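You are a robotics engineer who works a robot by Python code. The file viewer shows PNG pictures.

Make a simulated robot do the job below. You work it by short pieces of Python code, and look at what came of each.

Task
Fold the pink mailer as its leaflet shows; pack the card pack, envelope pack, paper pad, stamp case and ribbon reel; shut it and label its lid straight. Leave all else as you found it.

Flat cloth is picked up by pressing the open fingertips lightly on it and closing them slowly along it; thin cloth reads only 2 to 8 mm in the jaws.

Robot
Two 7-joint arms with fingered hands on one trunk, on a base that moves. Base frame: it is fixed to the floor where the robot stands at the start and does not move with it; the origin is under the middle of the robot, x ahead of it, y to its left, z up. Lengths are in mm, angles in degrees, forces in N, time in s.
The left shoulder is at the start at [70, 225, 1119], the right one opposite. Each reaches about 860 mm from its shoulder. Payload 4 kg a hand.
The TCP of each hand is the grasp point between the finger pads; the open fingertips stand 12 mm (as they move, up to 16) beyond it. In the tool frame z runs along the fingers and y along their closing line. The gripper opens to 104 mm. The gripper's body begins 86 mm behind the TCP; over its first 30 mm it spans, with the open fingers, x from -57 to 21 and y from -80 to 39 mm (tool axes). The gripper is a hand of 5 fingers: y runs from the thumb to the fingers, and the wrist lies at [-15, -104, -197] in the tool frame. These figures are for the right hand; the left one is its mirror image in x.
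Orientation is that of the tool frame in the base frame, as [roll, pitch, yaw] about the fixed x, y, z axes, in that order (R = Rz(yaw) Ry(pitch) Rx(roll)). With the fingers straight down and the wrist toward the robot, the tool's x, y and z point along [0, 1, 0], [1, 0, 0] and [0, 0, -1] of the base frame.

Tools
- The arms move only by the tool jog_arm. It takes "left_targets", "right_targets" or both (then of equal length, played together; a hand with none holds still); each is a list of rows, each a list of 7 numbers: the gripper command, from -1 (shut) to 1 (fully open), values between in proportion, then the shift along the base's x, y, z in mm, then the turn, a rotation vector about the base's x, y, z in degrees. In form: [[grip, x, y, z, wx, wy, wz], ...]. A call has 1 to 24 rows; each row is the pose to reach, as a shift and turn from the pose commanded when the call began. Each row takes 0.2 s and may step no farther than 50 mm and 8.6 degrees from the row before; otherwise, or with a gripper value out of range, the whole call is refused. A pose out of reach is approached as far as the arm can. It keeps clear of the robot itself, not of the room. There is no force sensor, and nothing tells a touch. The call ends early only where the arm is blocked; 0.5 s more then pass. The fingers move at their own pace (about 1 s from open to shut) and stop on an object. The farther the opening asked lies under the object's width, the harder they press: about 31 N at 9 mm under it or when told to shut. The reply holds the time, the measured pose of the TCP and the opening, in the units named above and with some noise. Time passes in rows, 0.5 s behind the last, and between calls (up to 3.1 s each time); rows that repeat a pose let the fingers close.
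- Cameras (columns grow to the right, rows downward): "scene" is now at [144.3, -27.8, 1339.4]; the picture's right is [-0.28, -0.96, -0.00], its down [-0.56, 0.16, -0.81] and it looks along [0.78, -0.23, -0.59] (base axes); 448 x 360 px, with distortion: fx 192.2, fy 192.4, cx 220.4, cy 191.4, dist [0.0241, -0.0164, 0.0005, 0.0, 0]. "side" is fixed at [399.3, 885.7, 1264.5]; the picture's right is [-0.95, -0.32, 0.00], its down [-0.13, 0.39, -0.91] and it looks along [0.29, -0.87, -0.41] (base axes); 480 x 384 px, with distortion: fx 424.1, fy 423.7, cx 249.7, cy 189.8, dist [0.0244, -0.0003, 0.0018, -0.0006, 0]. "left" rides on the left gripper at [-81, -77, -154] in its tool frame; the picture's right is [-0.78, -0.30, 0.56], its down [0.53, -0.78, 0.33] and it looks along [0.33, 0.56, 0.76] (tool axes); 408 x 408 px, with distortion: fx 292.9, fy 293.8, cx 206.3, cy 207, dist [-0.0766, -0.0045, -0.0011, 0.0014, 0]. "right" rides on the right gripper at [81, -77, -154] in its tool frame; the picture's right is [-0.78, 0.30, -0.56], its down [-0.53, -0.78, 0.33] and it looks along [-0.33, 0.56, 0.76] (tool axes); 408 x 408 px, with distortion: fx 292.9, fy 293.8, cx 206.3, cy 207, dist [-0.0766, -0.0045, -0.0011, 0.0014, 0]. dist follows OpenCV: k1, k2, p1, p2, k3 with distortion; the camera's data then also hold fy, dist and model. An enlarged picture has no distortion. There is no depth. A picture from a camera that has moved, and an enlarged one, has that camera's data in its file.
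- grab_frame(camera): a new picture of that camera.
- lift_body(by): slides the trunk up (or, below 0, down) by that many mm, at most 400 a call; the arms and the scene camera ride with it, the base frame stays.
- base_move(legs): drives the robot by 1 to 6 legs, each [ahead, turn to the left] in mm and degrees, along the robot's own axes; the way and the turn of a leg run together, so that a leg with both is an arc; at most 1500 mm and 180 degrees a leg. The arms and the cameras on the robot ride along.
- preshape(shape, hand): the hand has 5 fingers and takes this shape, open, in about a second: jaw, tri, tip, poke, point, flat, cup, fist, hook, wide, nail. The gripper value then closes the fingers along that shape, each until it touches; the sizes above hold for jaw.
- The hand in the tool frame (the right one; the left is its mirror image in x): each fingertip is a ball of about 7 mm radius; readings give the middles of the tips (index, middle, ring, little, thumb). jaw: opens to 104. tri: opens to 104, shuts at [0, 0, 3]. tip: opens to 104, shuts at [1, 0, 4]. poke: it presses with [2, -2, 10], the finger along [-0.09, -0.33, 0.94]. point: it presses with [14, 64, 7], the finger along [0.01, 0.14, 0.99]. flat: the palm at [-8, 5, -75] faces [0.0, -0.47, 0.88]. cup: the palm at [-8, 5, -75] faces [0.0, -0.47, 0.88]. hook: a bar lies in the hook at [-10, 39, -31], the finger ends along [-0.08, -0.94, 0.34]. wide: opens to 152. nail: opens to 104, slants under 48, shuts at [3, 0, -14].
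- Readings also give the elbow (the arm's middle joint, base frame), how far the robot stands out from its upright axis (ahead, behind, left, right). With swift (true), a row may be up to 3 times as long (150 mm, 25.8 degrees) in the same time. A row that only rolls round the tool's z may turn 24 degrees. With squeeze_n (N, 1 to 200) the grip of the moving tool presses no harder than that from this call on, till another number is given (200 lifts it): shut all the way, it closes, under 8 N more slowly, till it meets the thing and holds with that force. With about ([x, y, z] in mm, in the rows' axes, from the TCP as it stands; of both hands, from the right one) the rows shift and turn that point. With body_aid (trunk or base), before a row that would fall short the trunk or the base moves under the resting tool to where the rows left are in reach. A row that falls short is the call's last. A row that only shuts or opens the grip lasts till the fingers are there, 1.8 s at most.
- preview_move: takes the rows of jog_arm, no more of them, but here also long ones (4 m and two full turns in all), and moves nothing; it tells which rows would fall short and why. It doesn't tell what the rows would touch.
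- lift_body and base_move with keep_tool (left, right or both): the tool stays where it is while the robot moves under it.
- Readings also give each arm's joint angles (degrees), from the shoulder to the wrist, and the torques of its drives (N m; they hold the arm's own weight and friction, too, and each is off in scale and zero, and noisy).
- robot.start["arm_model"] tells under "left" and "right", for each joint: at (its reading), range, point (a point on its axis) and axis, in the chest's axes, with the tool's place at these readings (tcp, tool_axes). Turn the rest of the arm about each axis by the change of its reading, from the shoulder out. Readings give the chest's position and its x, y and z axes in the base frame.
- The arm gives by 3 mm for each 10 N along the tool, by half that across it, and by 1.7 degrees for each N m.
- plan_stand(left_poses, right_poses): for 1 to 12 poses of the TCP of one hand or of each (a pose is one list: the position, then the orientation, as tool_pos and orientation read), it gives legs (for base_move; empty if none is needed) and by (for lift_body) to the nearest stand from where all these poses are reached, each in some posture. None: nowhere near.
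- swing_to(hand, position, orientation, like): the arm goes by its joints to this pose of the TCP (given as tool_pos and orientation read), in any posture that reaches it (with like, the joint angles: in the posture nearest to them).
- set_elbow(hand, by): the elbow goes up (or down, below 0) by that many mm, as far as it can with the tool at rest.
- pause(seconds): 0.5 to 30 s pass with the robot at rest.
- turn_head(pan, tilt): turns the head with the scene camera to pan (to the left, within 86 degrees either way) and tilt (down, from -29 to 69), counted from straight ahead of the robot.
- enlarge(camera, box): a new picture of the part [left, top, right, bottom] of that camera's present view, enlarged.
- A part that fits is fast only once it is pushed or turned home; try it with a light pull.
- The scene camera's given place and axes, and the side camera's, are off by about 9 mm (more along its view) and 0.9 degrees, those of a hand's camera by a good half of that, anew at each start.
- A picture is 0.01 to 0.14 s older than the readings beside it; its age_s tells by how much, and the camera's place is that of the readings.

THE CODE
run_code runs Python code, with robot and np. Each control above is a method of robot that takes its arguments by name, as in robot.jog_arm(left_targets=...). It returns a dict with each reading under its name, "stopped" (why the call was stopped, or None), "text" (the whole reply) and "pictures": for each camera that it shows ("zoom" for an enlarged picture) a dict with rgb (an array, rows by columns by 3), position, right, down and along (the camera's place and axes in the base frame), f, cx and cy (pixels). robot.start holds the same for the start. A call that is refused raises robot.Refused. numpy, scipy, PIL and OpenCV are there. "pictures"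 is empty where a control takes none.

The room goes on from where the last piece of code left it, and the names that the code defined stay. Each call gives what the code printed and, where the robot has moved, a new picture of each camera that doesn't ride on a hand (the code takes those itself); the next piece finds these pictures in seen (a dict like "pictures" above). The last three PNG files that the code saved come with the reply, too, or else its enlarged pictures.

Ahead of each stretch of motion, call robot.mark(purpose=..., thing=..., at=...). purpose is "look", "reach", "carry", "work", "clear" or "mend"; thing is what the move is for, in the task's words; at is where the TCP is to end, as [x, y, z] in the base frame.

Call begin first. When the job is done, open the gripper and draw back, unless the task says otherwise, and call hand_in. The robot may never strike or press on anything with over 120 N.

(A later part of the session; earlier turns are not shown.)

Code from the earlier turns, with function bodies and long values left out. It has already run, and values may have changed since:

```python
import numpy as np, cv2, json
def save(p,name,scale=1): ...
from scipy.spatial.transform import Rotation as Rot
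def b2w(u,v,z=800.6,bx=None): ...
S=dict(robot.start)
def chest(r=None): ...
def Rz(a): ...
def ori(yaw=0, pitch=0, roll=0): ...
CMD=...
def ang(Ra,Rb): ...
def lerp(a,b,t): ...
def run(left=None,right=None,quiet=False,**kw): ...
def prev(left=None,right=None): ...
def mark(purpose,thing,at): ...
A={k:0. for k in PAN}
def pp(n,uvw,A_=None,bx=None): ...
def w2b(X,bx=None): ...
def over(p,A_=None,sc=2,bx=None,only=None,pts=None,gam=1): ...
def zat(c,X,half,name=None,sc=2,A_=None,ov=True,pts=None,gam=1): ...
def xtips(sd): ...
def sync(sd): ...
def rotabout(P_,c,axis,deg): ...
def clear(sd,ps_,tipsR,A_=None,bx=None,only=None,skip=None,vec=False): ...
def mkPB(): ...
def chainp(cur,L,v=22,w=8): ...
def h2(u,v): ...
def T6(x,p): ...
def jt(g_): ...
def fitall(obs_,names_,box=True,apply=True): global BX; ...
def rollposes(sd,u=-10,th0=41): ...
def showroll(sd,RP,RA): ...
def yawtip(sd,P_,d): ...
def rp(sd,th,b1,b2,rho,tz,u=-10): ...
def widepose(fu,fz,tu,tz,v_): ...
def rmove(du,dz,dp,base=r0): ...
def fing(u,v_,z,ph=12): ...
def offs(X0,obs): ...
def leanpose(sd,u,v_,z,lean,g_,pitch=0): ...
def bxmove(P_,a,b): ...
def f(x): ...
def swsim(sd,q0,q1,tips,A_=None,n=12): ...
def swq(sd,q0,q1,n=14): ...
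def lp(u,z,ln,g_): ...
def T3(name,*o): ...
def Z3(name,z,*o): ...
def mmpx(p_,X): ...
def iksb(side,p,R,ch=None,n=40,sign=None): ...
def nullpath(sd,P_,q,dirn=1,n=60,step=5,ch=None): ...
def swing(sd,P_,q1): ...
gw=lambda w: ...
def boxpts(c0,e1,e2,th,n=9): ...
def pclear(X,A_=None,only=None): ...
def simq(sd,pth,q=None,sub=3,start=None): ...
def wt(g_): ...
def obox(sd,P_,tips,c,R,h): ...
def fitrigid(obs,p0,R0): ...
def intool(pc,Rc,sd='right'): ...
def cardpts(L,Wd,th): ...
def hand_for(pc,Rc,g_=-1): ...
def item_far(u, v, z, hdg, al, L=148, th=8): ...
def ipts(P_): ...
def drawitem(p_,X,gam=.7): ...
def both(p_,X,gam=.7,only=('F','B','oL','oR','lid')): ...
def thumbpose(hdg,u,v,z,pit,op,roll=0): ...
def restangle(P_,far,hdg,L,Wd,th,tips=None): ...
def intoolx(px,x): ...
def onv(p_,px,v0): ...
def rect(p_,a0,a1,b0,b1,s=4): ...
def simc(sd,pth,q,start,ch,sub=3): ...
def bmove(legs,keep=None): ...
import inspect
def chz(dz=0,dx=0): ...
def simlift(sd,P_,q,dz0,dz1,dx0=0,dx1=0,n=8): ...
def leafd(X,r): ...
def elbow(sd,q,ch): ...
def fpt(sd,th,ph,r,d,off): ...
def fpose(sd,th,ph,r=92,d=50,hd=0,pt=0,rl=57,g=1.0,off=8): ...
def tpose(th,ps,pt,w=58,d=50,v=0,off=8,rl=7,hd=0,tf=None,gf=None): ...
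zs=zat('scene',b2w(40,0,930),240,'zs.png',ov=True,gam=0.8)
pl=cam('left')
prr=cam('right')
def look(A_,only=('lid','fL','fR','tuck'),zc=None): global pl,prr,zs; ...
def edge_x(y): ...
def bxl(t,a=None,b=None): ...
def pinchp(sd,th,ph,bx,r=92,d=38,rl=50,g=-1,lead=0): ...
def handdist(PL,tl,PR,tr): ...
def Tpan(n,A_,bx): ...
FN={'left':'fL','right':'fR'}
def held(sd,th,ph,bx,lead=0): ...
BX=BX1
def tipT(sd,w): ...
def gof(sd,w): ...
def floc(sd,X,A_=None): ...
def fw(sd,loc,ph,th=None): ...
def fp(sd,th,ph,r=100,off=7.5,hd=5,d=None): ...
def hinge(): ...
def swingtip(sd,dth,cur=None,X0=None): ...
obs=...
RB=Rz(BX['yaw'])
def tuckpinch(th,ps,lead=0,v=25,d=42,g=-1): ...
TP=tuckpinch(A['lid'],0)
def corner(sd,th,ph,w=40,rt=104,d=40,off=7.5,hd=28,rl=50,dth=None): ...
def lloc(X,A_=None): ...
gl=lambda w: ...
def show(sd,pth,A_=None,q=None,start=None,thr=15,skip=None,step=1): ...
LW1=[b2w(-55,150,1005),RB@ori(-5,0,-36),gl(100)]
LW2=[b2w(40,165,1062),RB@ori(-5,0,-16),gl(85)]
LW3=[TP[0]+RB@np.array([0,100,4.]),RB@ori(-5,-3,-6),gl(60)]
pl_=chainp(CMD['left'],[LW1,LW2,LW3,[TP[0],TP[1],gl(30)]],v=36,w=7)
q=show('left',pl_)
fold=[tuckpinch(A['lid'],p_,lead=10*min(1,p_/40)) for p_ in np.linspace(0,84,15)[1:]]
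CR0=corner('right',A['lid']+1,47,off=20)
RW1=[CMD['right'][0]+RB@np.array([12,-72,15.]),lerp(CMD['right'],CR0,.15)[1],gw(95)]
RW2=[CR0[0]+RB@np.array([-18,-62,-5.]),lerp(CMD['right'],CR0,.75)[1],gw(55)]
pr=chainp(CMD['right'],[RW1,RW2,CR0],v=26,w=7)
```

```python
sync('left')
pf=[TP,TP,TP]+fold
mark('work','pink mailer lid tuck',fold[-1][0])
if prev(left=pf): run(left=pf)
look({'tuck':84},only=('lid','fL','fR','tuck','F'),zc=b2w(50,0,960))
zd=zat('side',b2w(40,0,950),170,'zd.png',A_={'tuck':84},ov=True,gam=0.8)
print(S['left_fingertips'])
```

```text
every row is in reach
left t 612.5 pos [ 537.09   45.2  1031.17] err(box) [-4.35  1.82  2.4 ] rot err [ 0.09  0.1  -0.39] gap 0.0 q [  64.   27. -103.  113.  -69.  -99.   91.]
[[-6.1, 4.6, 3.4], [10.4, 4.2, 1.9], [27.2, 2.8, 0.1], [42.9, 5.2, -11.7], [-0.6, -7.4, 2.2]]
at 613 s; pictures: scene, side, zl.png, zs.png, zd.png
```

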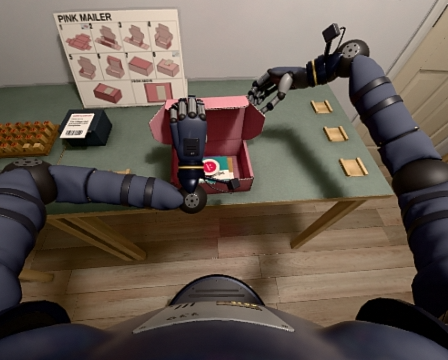

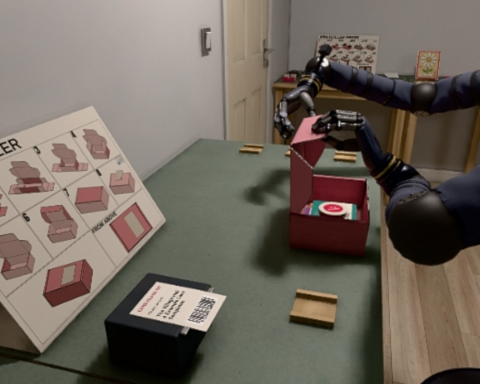

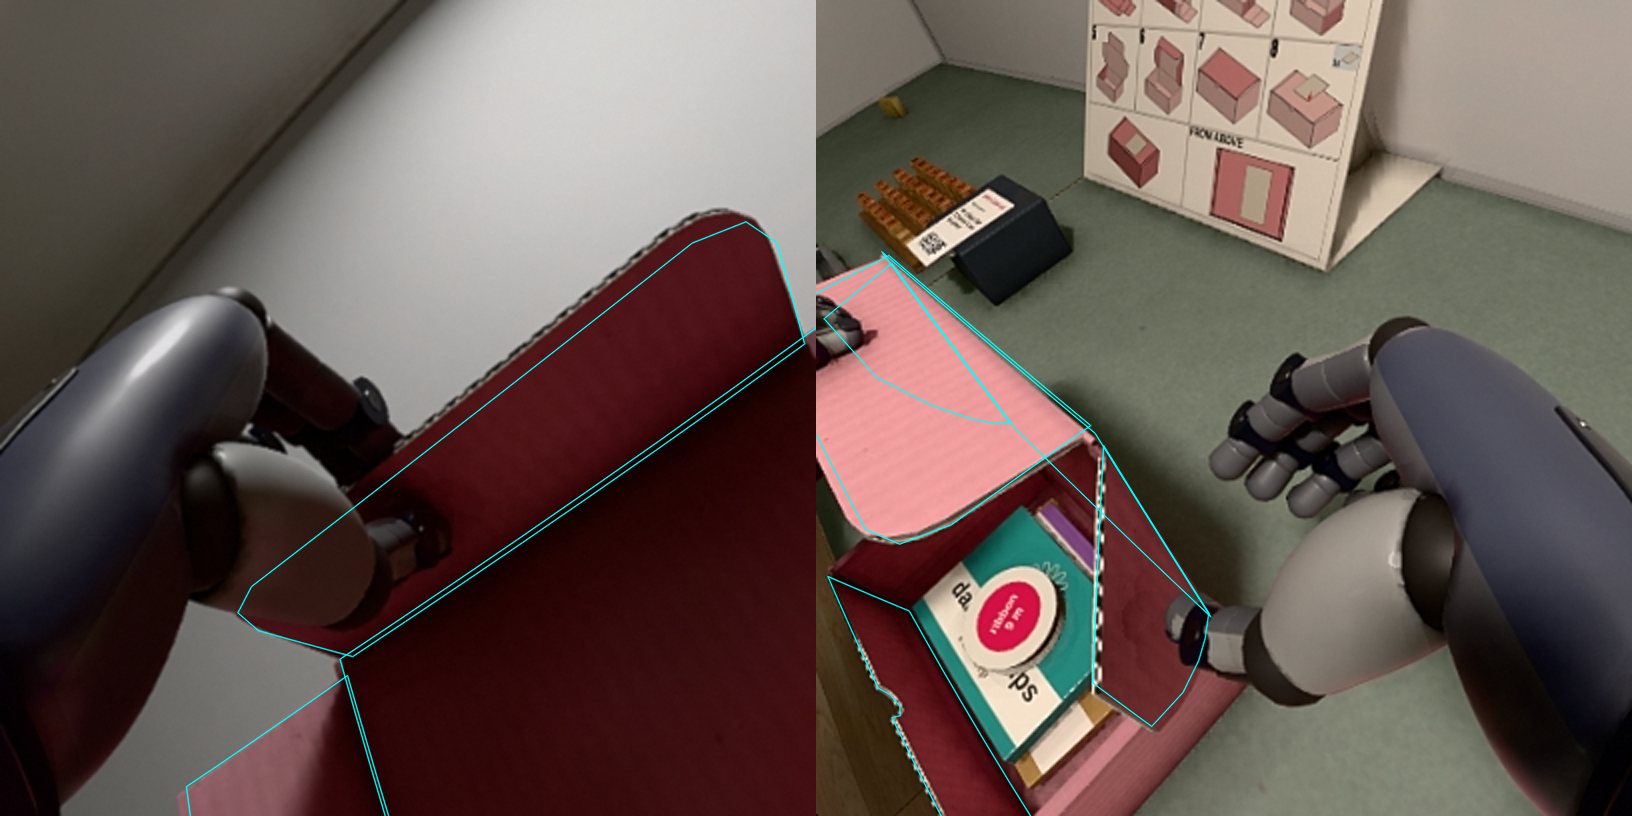

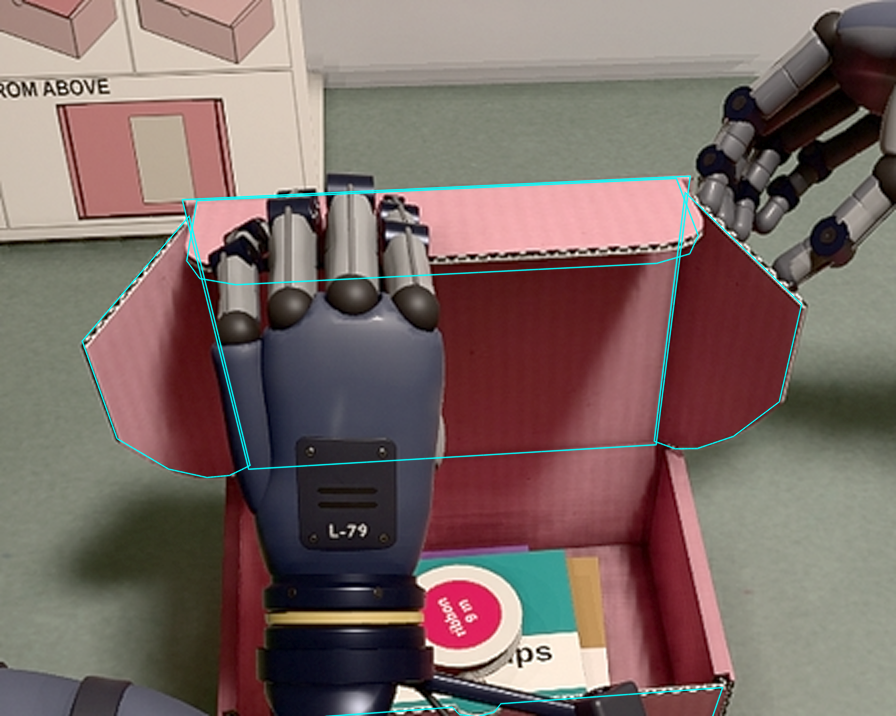

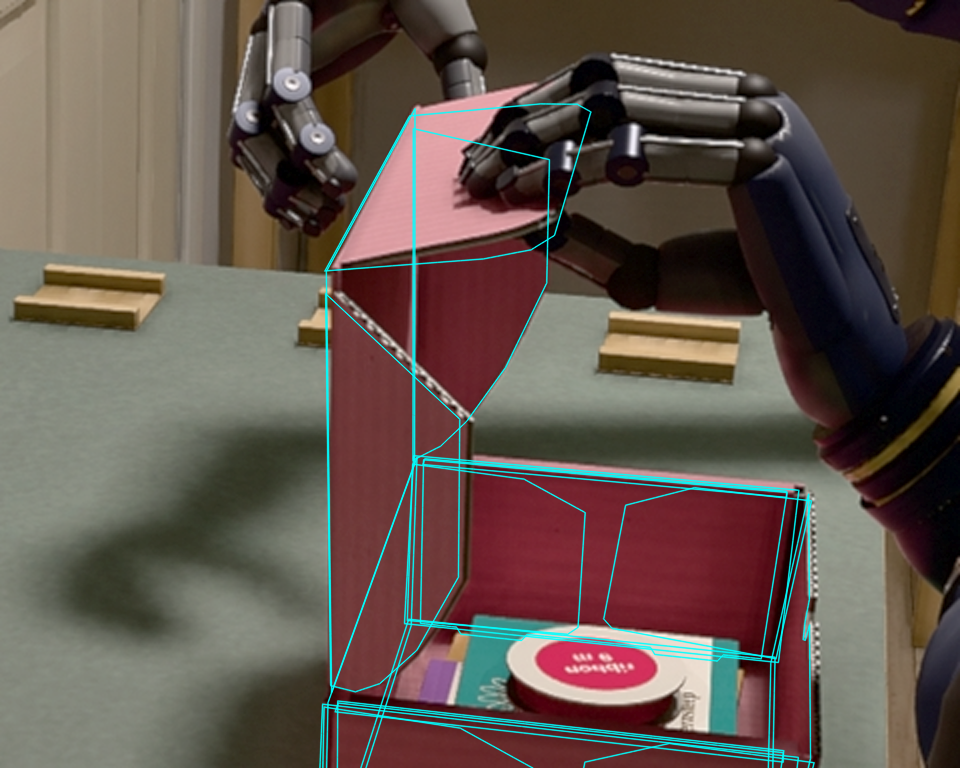

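```python
sync('left'); cur=CMD['left']
D1=[cur[0]+RB@np.array([0.5,0,-6.]),cur[1],-1]; D2=[cur[0]+RB@np.array([2,0,-12.]),cur[1],-1]
rel=[]
for ps_,ld,w in ((84,8,6),(74,10,18),(64,12,30),(55,13,42),(48,12,52)):
    P_=tuckpinch(A['lid'],ps_,lead=ld,g=gl(w)); P_[0]=P_[0]-P_[1][:,1]*(w/2-2)*(1 if ps_>50 else .7); rel.append(P_)
CL0=corner('left',A['lid']+1,46,off=20)
OUT=[b2w(50,150,1056),RB@ori(-8,42,-10),gl(60)]
W2=[CL0[0]+RB@np.array([-8,52,30.]),lerp(OUT,CL0,.65)[1],gl(48)]
pl_=[D1,D2]+rel+chainp(rel[-1],[OUT,W2,CL0],v=30,w=7.5)
As=[{'tuck':t} for t in (84,92,84,74,64,55,48)]+[{'tuck':43}]*(len(pl_)-7)
q=show('left',pl_,As,thr=20)
print([round(ang(a[1],b[1]),1) for a,b in zip([cur]+pl_,pl_)])
prev(left=pl_)
```

```text
l True [  63   27 -103  112  -69  -99   92] [ 38  27 222] [335 356 998] {'tuck': (-4, 'indextip')}
l True [  63   27 -103  111  -70 -100   93] [ 39  27 216] [335 355 996] {'tuck': (-5, 'indextip')}
l True [  63   27 -102  113  -67  -99   91] [ 42  25 225] [ 337  355 1000] {'tuck': (0, 'indextip')}
l True [ 64  28 -99 118 -58 -98  87] [ 42  26 226] [ 337  359 1005] {'tuck': (1, 'indextip')}
l True [ 65  28 -95 122 -48 -97  84] [ 43  26 227] [ 338  362 1010] {'tuck': (1, 'index')}
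l True [ 65  28 -91 126 -37 -98  80] [ 42  27 228] [ 340  362 1015] {'tuck': (1, 'index')}
l True [ 67  28 -85 128 -25 -99  77] [ 44  27 235] [ 346  360 1024] {'tuck': (8, 'index')}
l True [ 67  34 -81 131 -19 -95  79] [ 45  51 239] [ 331  390 1030] {'tuck': (7, 'index')}
l True [ 67  40 -78 135 -13 -91  81] [ 47  76 242] [ 314  420 1038] {'tuck': (13, 'indextip')}
l True [ 67  46 -74 137  -6 -86  83] [ 48 101 246] [ 292  449 1049] {'tuck': (17, 'indextip')}
l True [ 67  53 -70 138   1 -80  85] [ 49 125 249] [ 267  477 1062] {}
l True [ 67  60 -67 138   9 -73  86] [ 50 150 253] [ 238  501 1077] {}
l True [ 68  65 -66 135  19 -63  85] [ 56 157 246] [ 218  514 1087] {}
l True [ 69  68 -65 131  30 -53  80] [ 62 164 239] [ 203  523 1097] {'fL': (20, 'thumbtip')}
l True [ 71  70 -66 126  43 -44  73] [ 67 171 233] [ 194  528 1104] {}
l True [ 73  71 -68 120  60 -38  60] [ 73 178 226] [ 190  530 1109] {}
l True [ 74  71 -70 113  79 -36  44] [ 79 185 219] [ 193  529 1111] {}
l True [ 73  69 -69 105  97 -38  28] [ 85 192 212] [ 201  526 1107] {}
l True [ 72  65 -68 100 105 -41  22] [ 87 179 205] [ 218  517 1100] {}
l True [ 71  62 -67  95 112 -45  17] [ 89 166 197] [ 235  506 1091] {}
l True [ 70  58 -67  90 117 -50  13] [ 91 153 190] [ 252  493 1082] {'fL': (18, 'thumbtip')}
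l True [ 70  53 -66  84 122 -54  10] [ 93 140 182] [ 270  478 1073] {'fL': (11, 'thumbtip')}
[np.float64(0.0), np.float64(0.0), np.float64(2.0), np.float64(8.0), np.float64(8.0), np.float64(8.0), np.float64(8.0), np.float64(4.3), np.float64(4.3), np.float64(4.3), np.float64(4.3), np.float64(4.3), np.float64(7.3), np.float64(7.3), np.float64(7.3), np.float64(7.3), np.float64(7.3), np.float64(7.3), np.float64(5.9), np.float64(5.9), np.float64(5.9), np.float64(5.9)]
every row is in reach
at 613 s; pictures: scene, side
```

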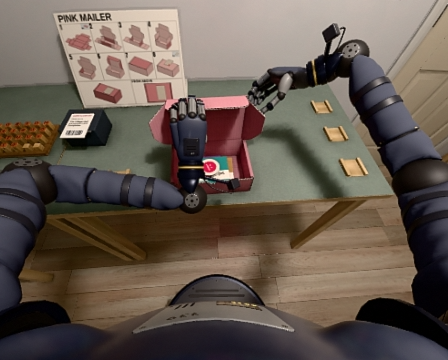

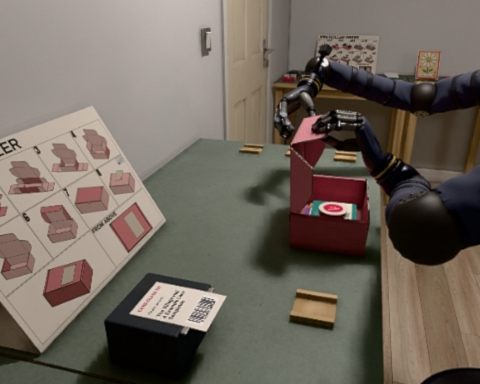

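```python
P_=tuckpinch(A['lid'],45,lead=15,g=gl(56)); P_[0]=P_[0]-P_[1][:,1]*14; rel[-1]=P_
pl_=[D1,D2]+rel+chainp(rel[-1],[OUT,W2,CL0],v=30,w=7.5)
q=simq('left',pl_)[-1][1]
sch=[(-1,47),(0,60),(1,72),(2,84),(3,96),(10,96),(18,96),(26,96),(34,96),(42,96),(48,96)]
for sd,q0,st_ in (('left',q,CL0),('right',None,None)):
    ps=[corner(sd,t,f) for t,f in sch]
    show(sd,ps,[{'lid':t,'fL':f,'fR':f,'tuck':43} for t,f in sch],q=q0,start=st_,thr=12,step=2)
mark('work','pink mailer lid tuck',D2[0])
if run(left=pl_[:2]):
    zd=zat('side',b2w(40,0,990),120,'zd.png',A_={'tuck':92},ov=True,gam=0.8)
    mark('reach','pink mailer lid',CL0[0])
    run(left=pl_[2:])
look({'tuck':43},only=('lid','fL','fR','tuck','F'),zc=b2w(50,0,960))
```

```text
l True [ 69  54 -66  87 121 -53  12] [ 84 131 182] [ 268  479 1073] {'fL': (0, 'thumbtip')}
l True [ 69  55 -67  92 118 -49  14] [ 68 118 183] [ 260  485 1074] {'lid': (2, 'indextip'), 'fL': (0, 'thumbtip')}
l True [ 69  56 -68  96 115 -45  17] [ 59 101 182] [ 259  486 1074] {'lid': (-3, 'indextip'), 'fL': (0, 'thumbtip')}
l True [ 64  63 -68 109 107 -31  13] [ 31 101 174] [ 223  508 1072] {'lid': (-3, 'indextip'), 'fL': (0, 'thumbtip')}
l True [ 58  68 -70 119  95 -14   8] [  5 101 158] [ 191  524 1071] {'lid': (-3, 'indextip'), 'fL': (0, 'thumbtip')}
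l True [ 43  70 -63 123  70  -3  14] [-13 101 138] [ 165  528 1050] {'lid': (-3, 'indextip'), 'fL': (0, 'thumbtip')}
r True [ 61  34 -44  72 105 -72   9] [  84 -131  182] [ 315 -400 1017] {'fR': (0, 'thumbtip')}
r True [ 59  36 -44  79 104 -69  11] [  68 -118  183] [ 305 -409 1010] {'lid': (2, 'indextip'), 'fR': (0, 'thumbtip')}
r True [ 57  36 -44  84 102 -66  13] [  59 -101  182] [ 300 -412 1004] {'lid': (-3, 'indextip'), 'fR': (0, 'thumbtip')}
r True [ 48  43 -40  98  98 -55   6] [  31 -101  174] [ 259 -440  984] {'lid': (-3, 'indextip'), 'fR': (0, 'thumbtip')}
r True [ 36  47 -36 109  96 -42  -6] [   5 -101  158] [ 213 -460  962] {'lid': (-3, 'indextip'), 'fR': (0, 'thumbtip')}
r True [ 24  48 -31 114  98 -32 -25] [ -13 -101  138] [ 172 -464  939] {'lid': (-3, 'indextip'), 'fR': (0, 'thumbtip')}
left t 613.4 pos [ 539.29   44.04 1020.47] err(box) [ 0.11 -1.33  1.3 ] rot err [-0.19 -0.42  0.17] gap 0.0 q [  62.   27. -103.  111.  -70. -100.   93.]
left t 618.0 pos [586.66 162.01 985.82] err(box) [ 3.64 -0.69  0.69] rot err [ 0.14 -0.05 -0.01] gap 39.7 q [ 68.  52. -64.  83. 120. -55.  10.]
at 618 s; pictures: scene, side, zd.png, zl.png, zs.png
```

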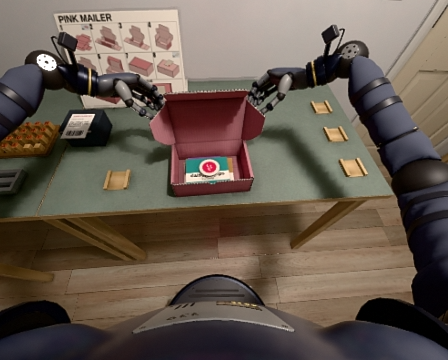

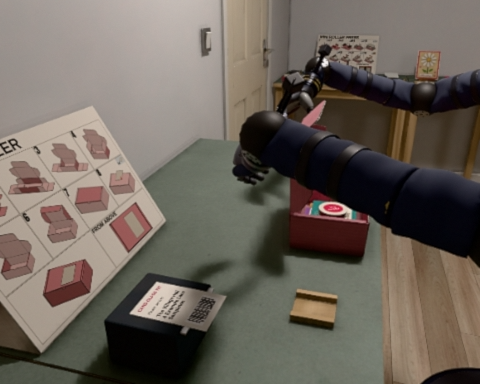

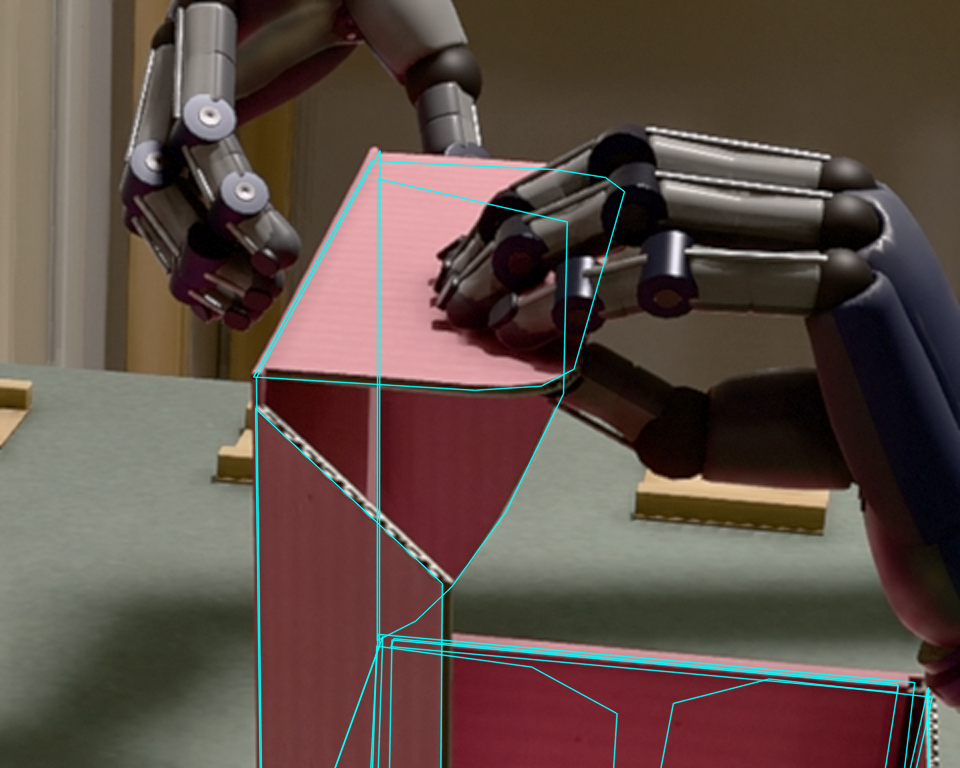

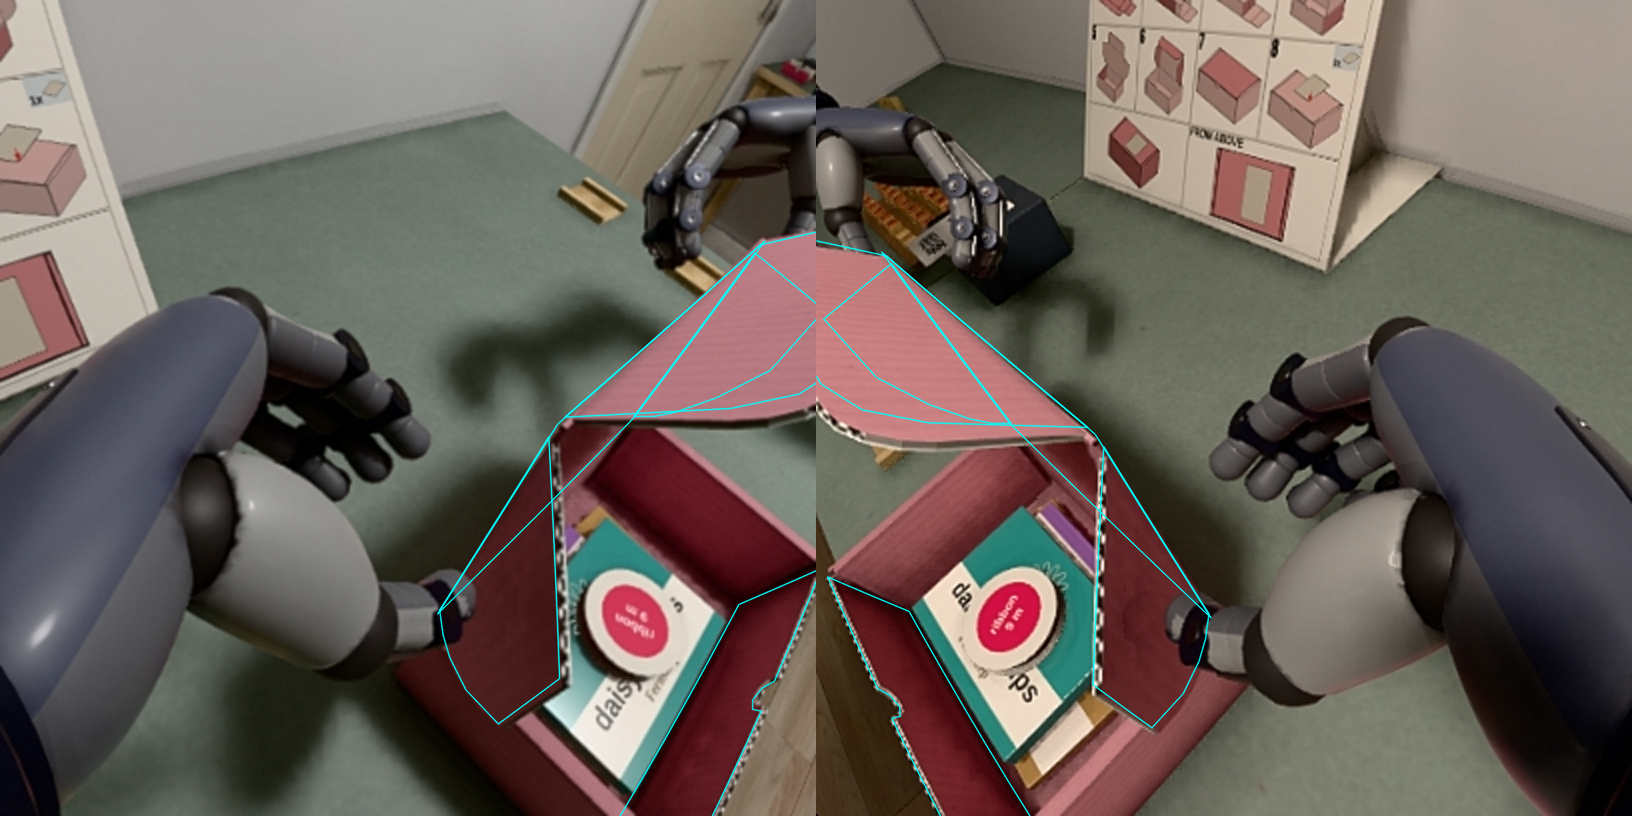

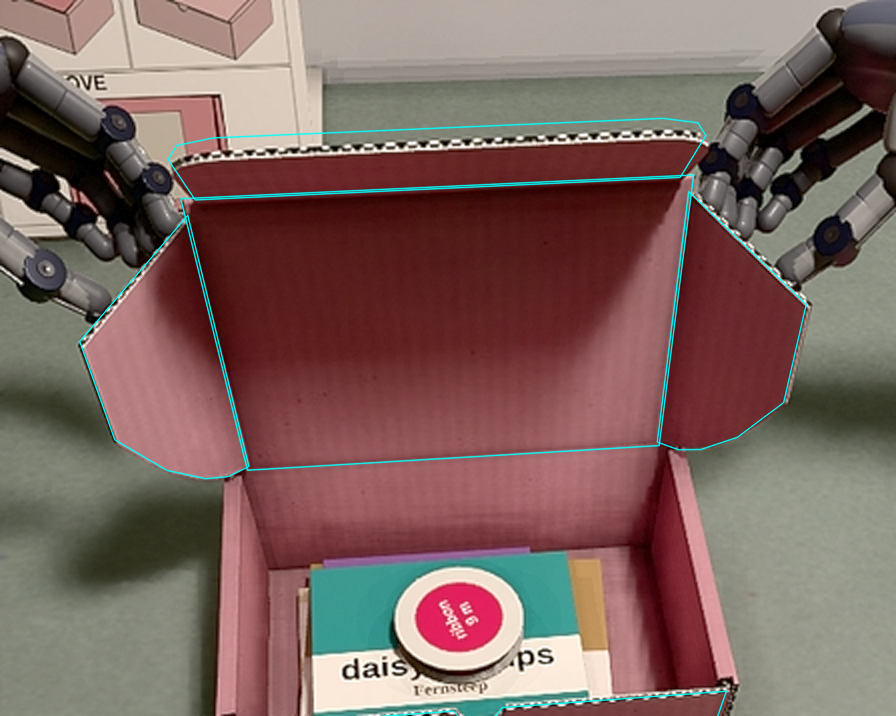

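```python
A['tuck']=50; sync('left'); sync('right')
sch=[(-1,46,104),(-1,56,104),(0,66,104),(1,77,104),(2,88,104),(4,97,103),(10,98,101)]
P={sd:[corner(sd,t,f,rt=r_) for t,f,r_ in sch] for sd in FN}
mark('work','pink mailer lid side flaps',P['right'][-1][0])
if prev(left=P['left'],right=P['right']): run(left=P['left'],right=P['right'])
look({'lid':11,'fL':96,'fR':96},only=('lid','fL','fR','tuck','F','sL','sR'),zc=b2w(30,0,940))
```

```text
every row is in reach
left t 619.9 pos [540.06 120.96 975.86] err(box) [ 0.6   2.06 -3.32] rot err [ 0.23 -0.36 -0.03] gap 40.4 q [ 66.  59. -68. 103. 111. -38.  15.]
right t 619.9 pos [556.01 -81.19 980.57] err(box) [ 0.16 -0.65  1.39] rot err [-0.07 -0.11  0.02] gap 41.5 q [ 53.  39. -42.  92. 100. -60.  11.]
at 620 s; pictures: scene, side, zl.png, zs.png
```

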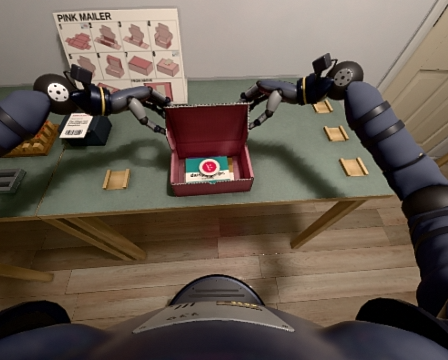

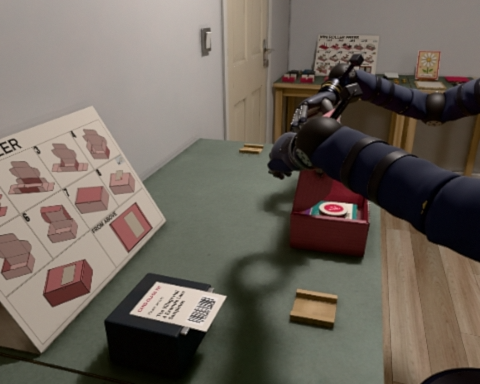

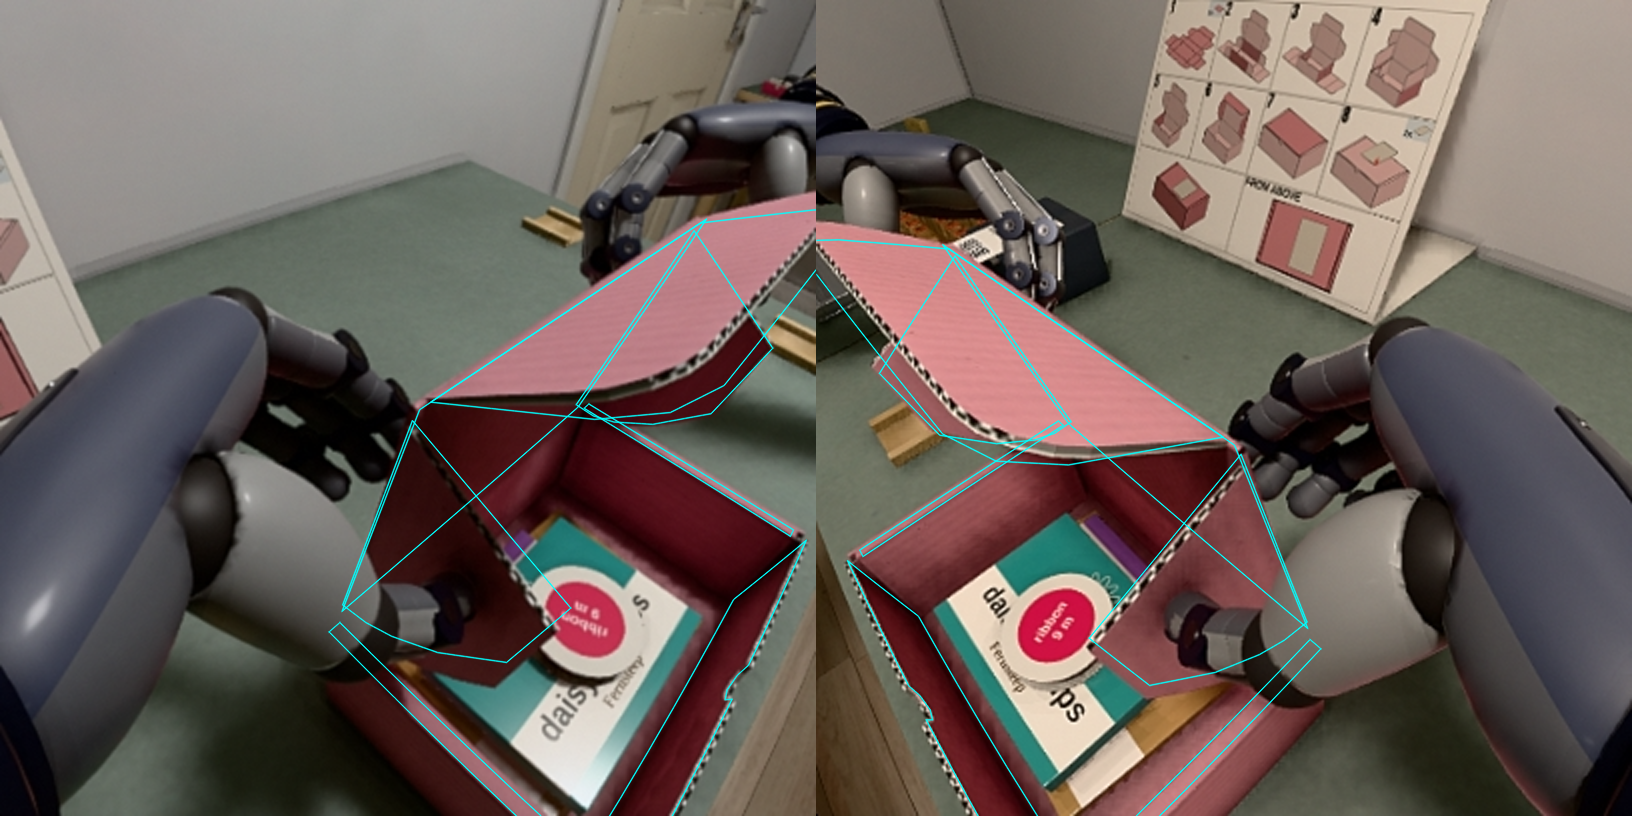

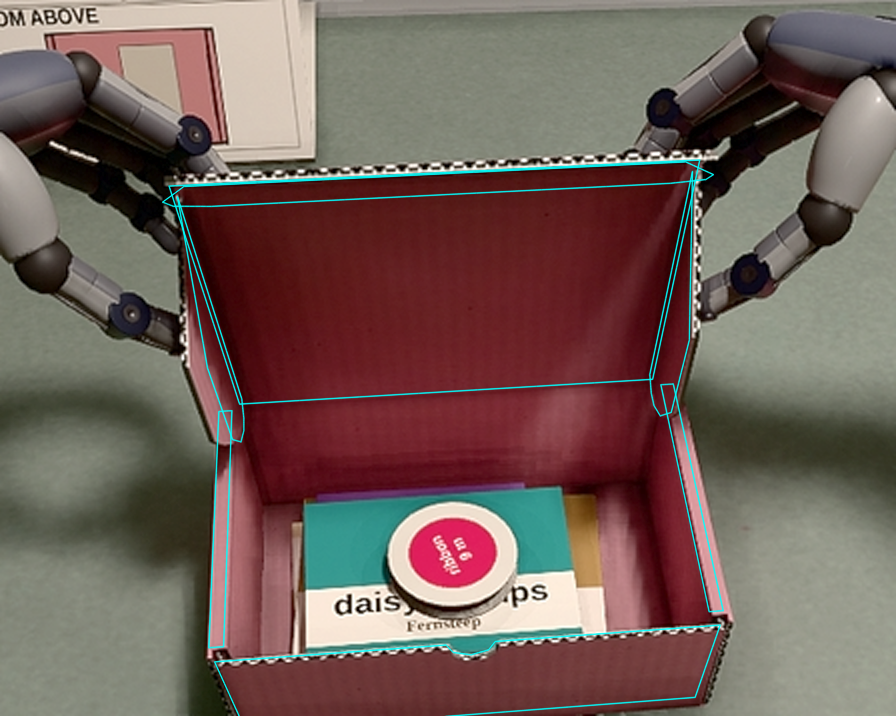

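```python
obs=[(zs,h2(184,357),'fL',[265,171,-1.5]),(zs,h2(214,440),'fL',[214,171,-1.5]),(zs,h2(697,333),'fR',[265,-171,-1.5]),(zs,h2(681,410),'fR',[214,-171,-1.5]),
(zs,h2(706,704),'base',[-76,-117,-3]),(zs,h2(473,657),'F',[-138.5,0,-1.5]),(zs,h2(243,403),'lid',[150,105.5]),(zs,h2(653,379),'lid',[150,-105.5]),
(pl,h2(421,405),'lid',[295.5,105.5,-1.5]),(pl,h2(557,630),'fL',[265,171,-3]),(pl,h2(495,687),'fL',[214,171,-3]),(pl,h2(805,539),'F',[-149.5,-113,-1.5]),(pl,h2(697,221),'lid',[295.5,-105.5,-3]),
(prr,h2(1238-816,443),'lid',[295.5,-105.5,-1.5]),(prr,h2(1094-816,648),'fR',[265,-171,-3]),(prr,h2(1153-816,696),'fR',[214,-171,-3]),(prr,h2(849-816,560),'F',[-149.5,113,-1.5]),(prr,h2(952-816,245),'lid',[295.5,105.5,-3]),(prr,h2(875-816,367),'fL',[265,171])]
A.update({'lid':11,'fL':90,'fR':95})
fitall(obs,['lid','fL','fR','B'])
for sd in FN: print(sd,'thumb on flap',floc(sd,xtips(sd)[4]).round(1),'index on lid',lloc(xtips(sd)[0]).round(1))
look(None,only=('lid','fL','fR','F','sL','sR'),zc=b2w(30,0,940))
```

```text
BX [503.4  14.4   4.5] {'lid': np.float64(8.5), 'fL': np.float64(89.4), 'fR': np.float64(95.4), 'B': np.float64(90.7)} res [4.  0.4 1.8 1.3 1.7 1.  1.2 1.2 1.5 0.8 1.8 0.9 3.8 1.  0.5 0.6 1.1 2.4 0.6]
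left thumb on flap [249.9 143.4 -10. ] index on lid [255.   84.   -9.6]
right thumb on flap [ 254.7 -142.2  -11.1] index on lid [259.3 -80.9 -10.9]
at 620 s; pictures: zl.png, zs.png
```

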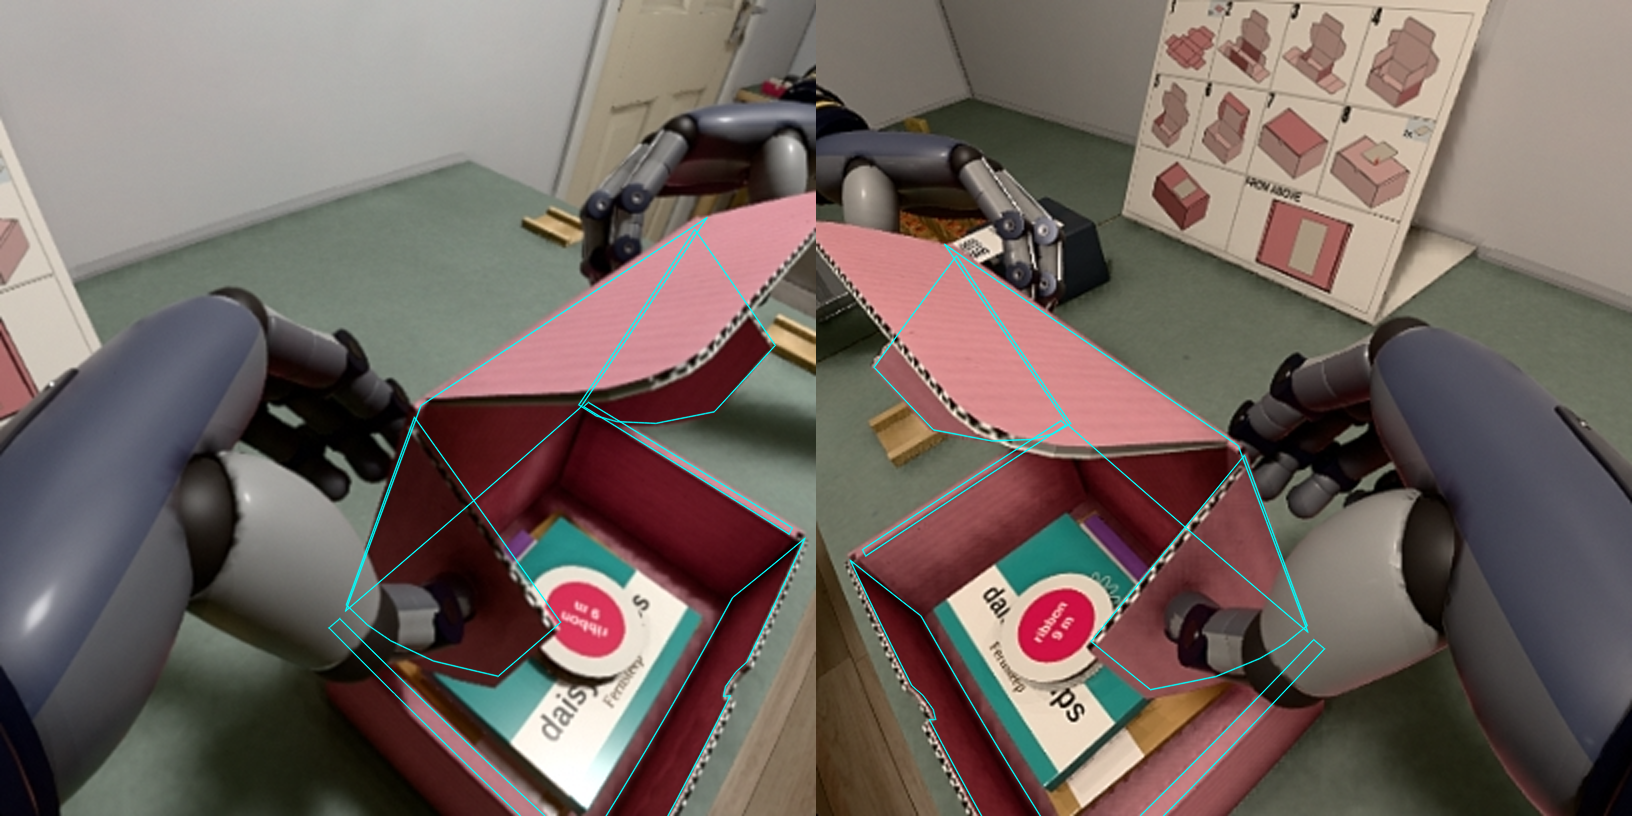

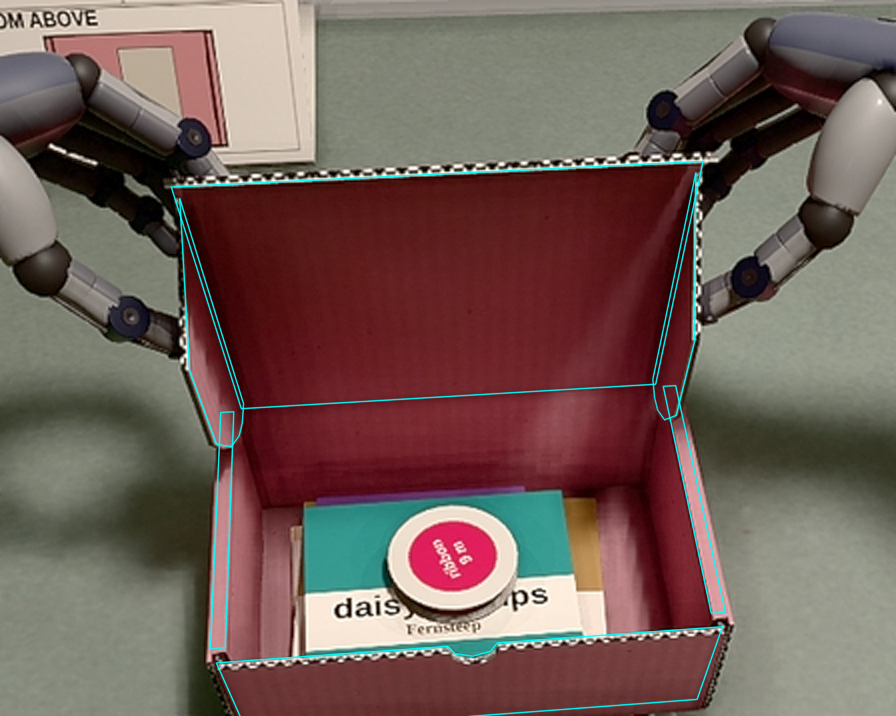

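```python
sync('left'); sync('right'); RB=Rz(BX['yaw'])
c,ax=hinge(); base_={}
Rw,_=Tpan('lid',{},BX); er=Rw[:,0]
def lidrot(sd,dth,dr=0,dv=0,cur=None):
    cur=cur or base_[sd]; P_=[cur[0]+er*dr+RB@np.array([0,dv,0]),cur[1],cur[2]]
    return rotabout(P_,c,ax,dth)
for sd in FN: base_[sd]=[CMD[sd][0].copy(),CMD[sd][1].copy(),CMD[sd][2]]
th0=A['lid']
P={'left':[lidrot('left',t,dr,-4.5) for t,dr in ((2,0),(6,-1),(11,-2),(16,-3),(21,-3),(27,-3))],'right':[lidrot('right',t,dr,0.5) for t,dr in ((2,-1),(6,-2),(11,-4),(16,-5),(21,-6),(27,-6))]}
mark('work','pink mailer lid',lidrot('right',42,-6)[0])
if prev(left=P['left'],right=P['right']): run(left=P['left'],right=P['right'])
A.update({'lid':th0+27,'fL':95,'fR':95})
look(None,only=('lid','fL','fR','F','sL','sR'),zc=b2w(10,0,920))
zd=zat('side',b2w(0,0,900),150,'zd.png',ov=False,gam=0.8)
```

```text
every row is in reach
left t 621.7 pos [498.88 111.28 950.84] err(box) [-1.81 -1.88  1.11] rot err [-0.27  0.17  0.26] gap 41.1 q [ 55.  68. -70. 120.  87. -10.  11.]
right t 621.7 pos [514.74 -82.83 950.83] err(box) [-0.92  1.13 -0.61] rot err [ 0.18 -0.03  0.04] gap 39.9 q [ 34.  47. -36. 110.  96. -39. -11.]
at 622 s; pictures: scene, side, zl.png, zs.png, zd.png
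```

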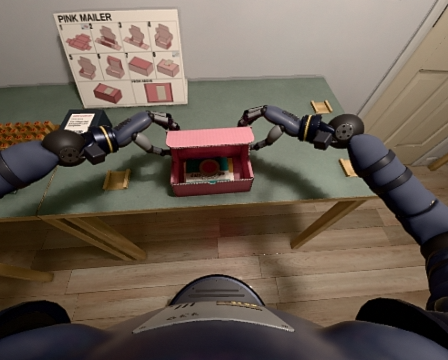

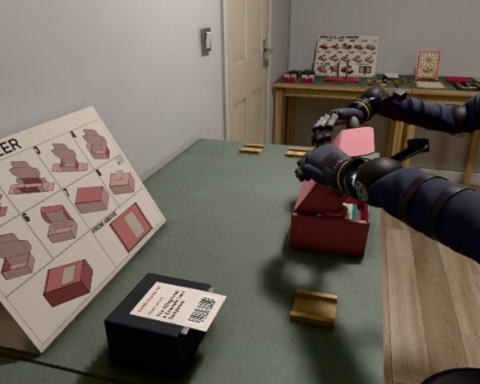

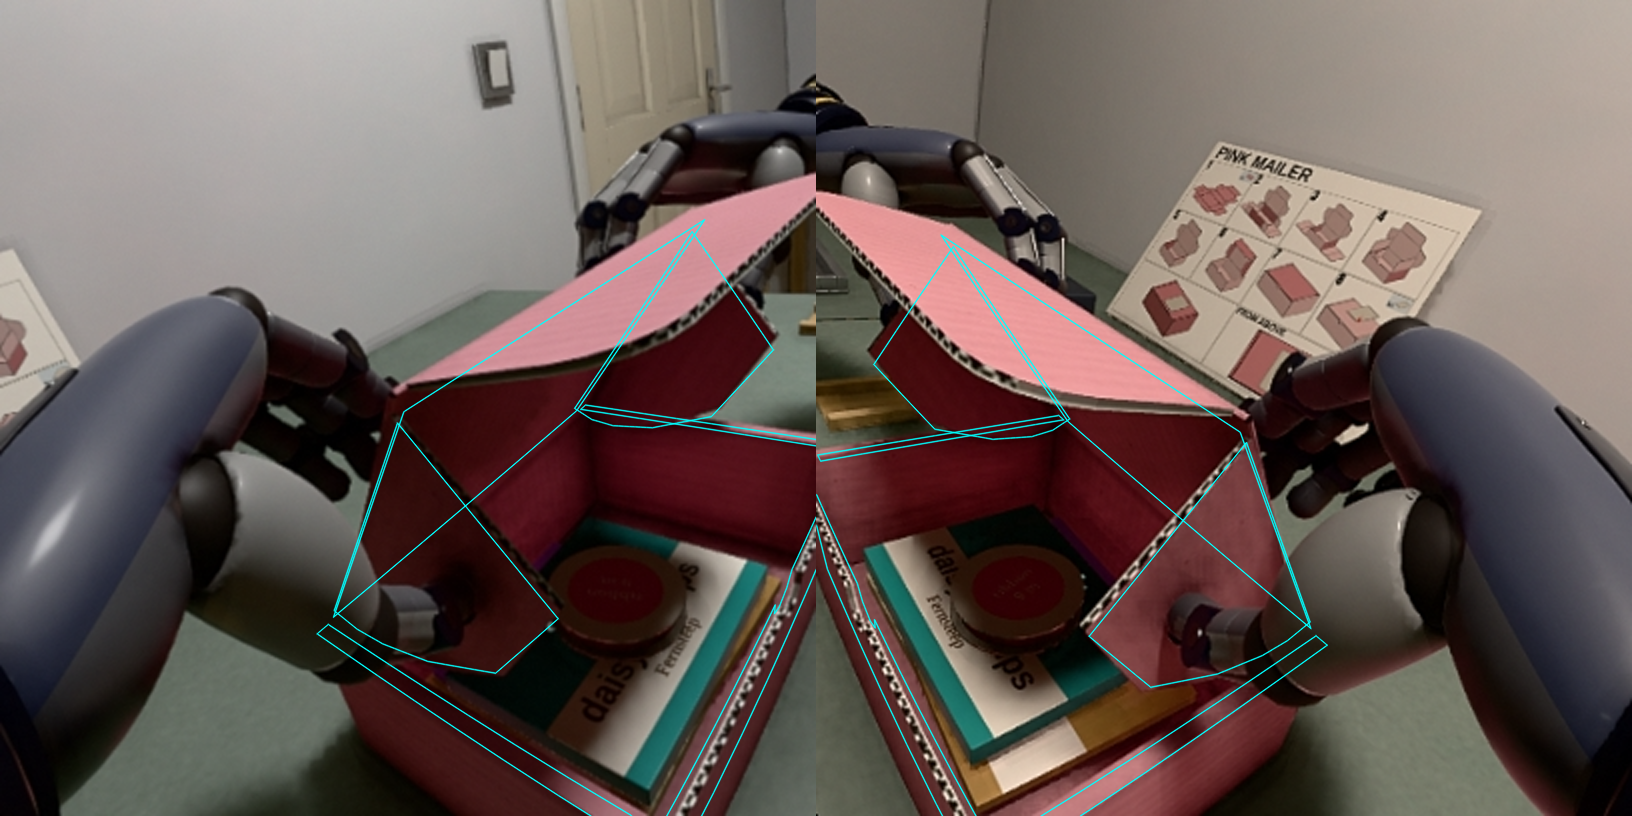

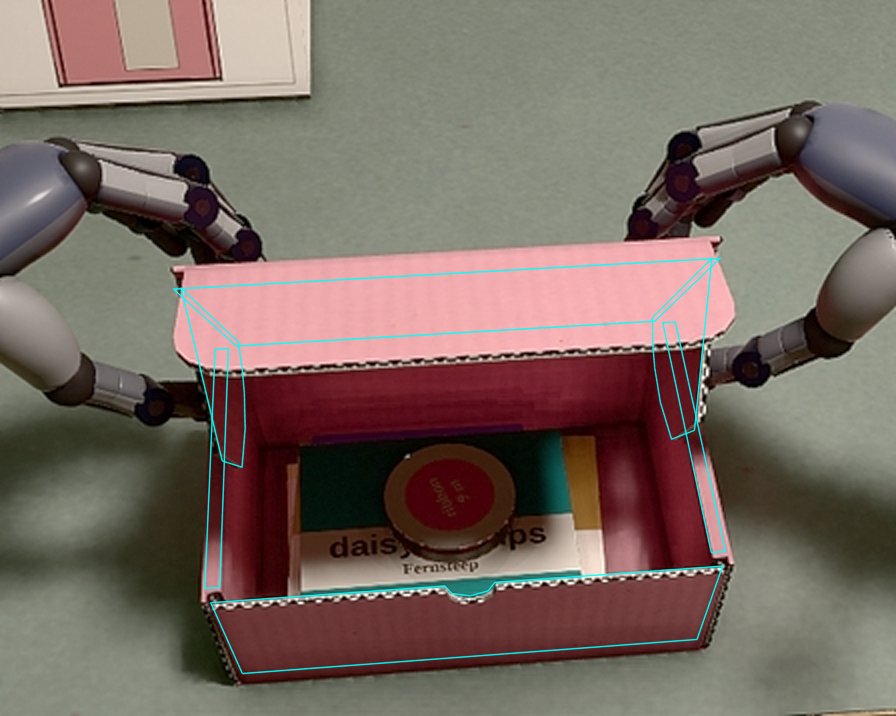

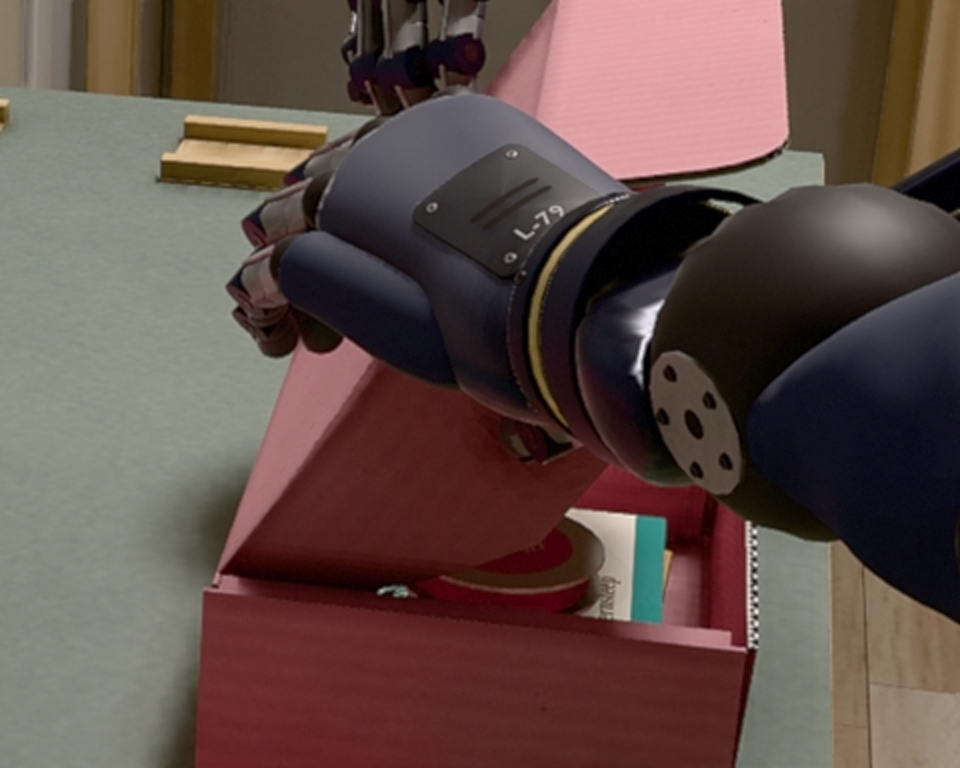

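```python
zl_=zat('left',b2w(40,-106,880),70,None); zr_=zat('right',b2w(40,106,880),70,None)
save(np.hstack([over(zl_,only=[],gam=0.55),over(zr_,only=[],gam=0.55)]),'z2.png')
obs=[(zs,h2(173,269),'lid',[295.5,105.5,-1.5]),(zs,h2(720,238),'lid',[295.5,-105.5,-1.5]),(zs,h2(706,646),'base',[-76,-117,-3]),(zs,h2(234,684),'base',[-76,117,-3]),(zs,h2(471,599),'F',[-138.5,0,-1.5]),
(pl,h2(396,388),'lid',[295.5,105.5,-1.5]),(pl,h2(557,612),'fL',[265,171,-1.5]),(pl,h2(777,336),'fR',[265,-171]),(prr,h2(1247-816,414),'lid',[295.5,-105.5,-1.5]),(prr,h2(1083-816,629),'fR',[265,-171,-1.5]),(prr,h2(868-816,350),'fL',[265,171]),
(zs,h2(200,372),'tuck',[365,80,-1.5]),(zs,h2(708,342),'tuck',[365,-80,-1.5])]
fitall(obs,['lid','fL','fR','tuck'])
for sd in FN: print(sd,'thumb on flap',floc(sd,xtips(sd)[4]).round(1),'index on lid',lloc(xtips(sd)[0]).round(1),S[sd+'_fingertips'][0])
```

```text
BX [499.3  13.8   4.4] {'lid': np.float64(32.6), 'fL': np.float64(93.4), 'fR': np.float64(95.1), 'tuck': np.float64(42.8)} res [1.4 1.7 3.3 1.7 3.1 1.6 1.  1.  1.5 1.8 1.1 8.6 6.1]
left thumb on flap [244.6 146.9  -6.8] index on lid [252.2  78.4  -8.3] [-6.3, 28.1, 3.4]
right thumb on flap [ 243.  -144.3   -8.5] index on lid [251.4 -78.6  -8.8] [5.8, 28.0, 3.5]
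at 622 s; pictures: z2.png
```

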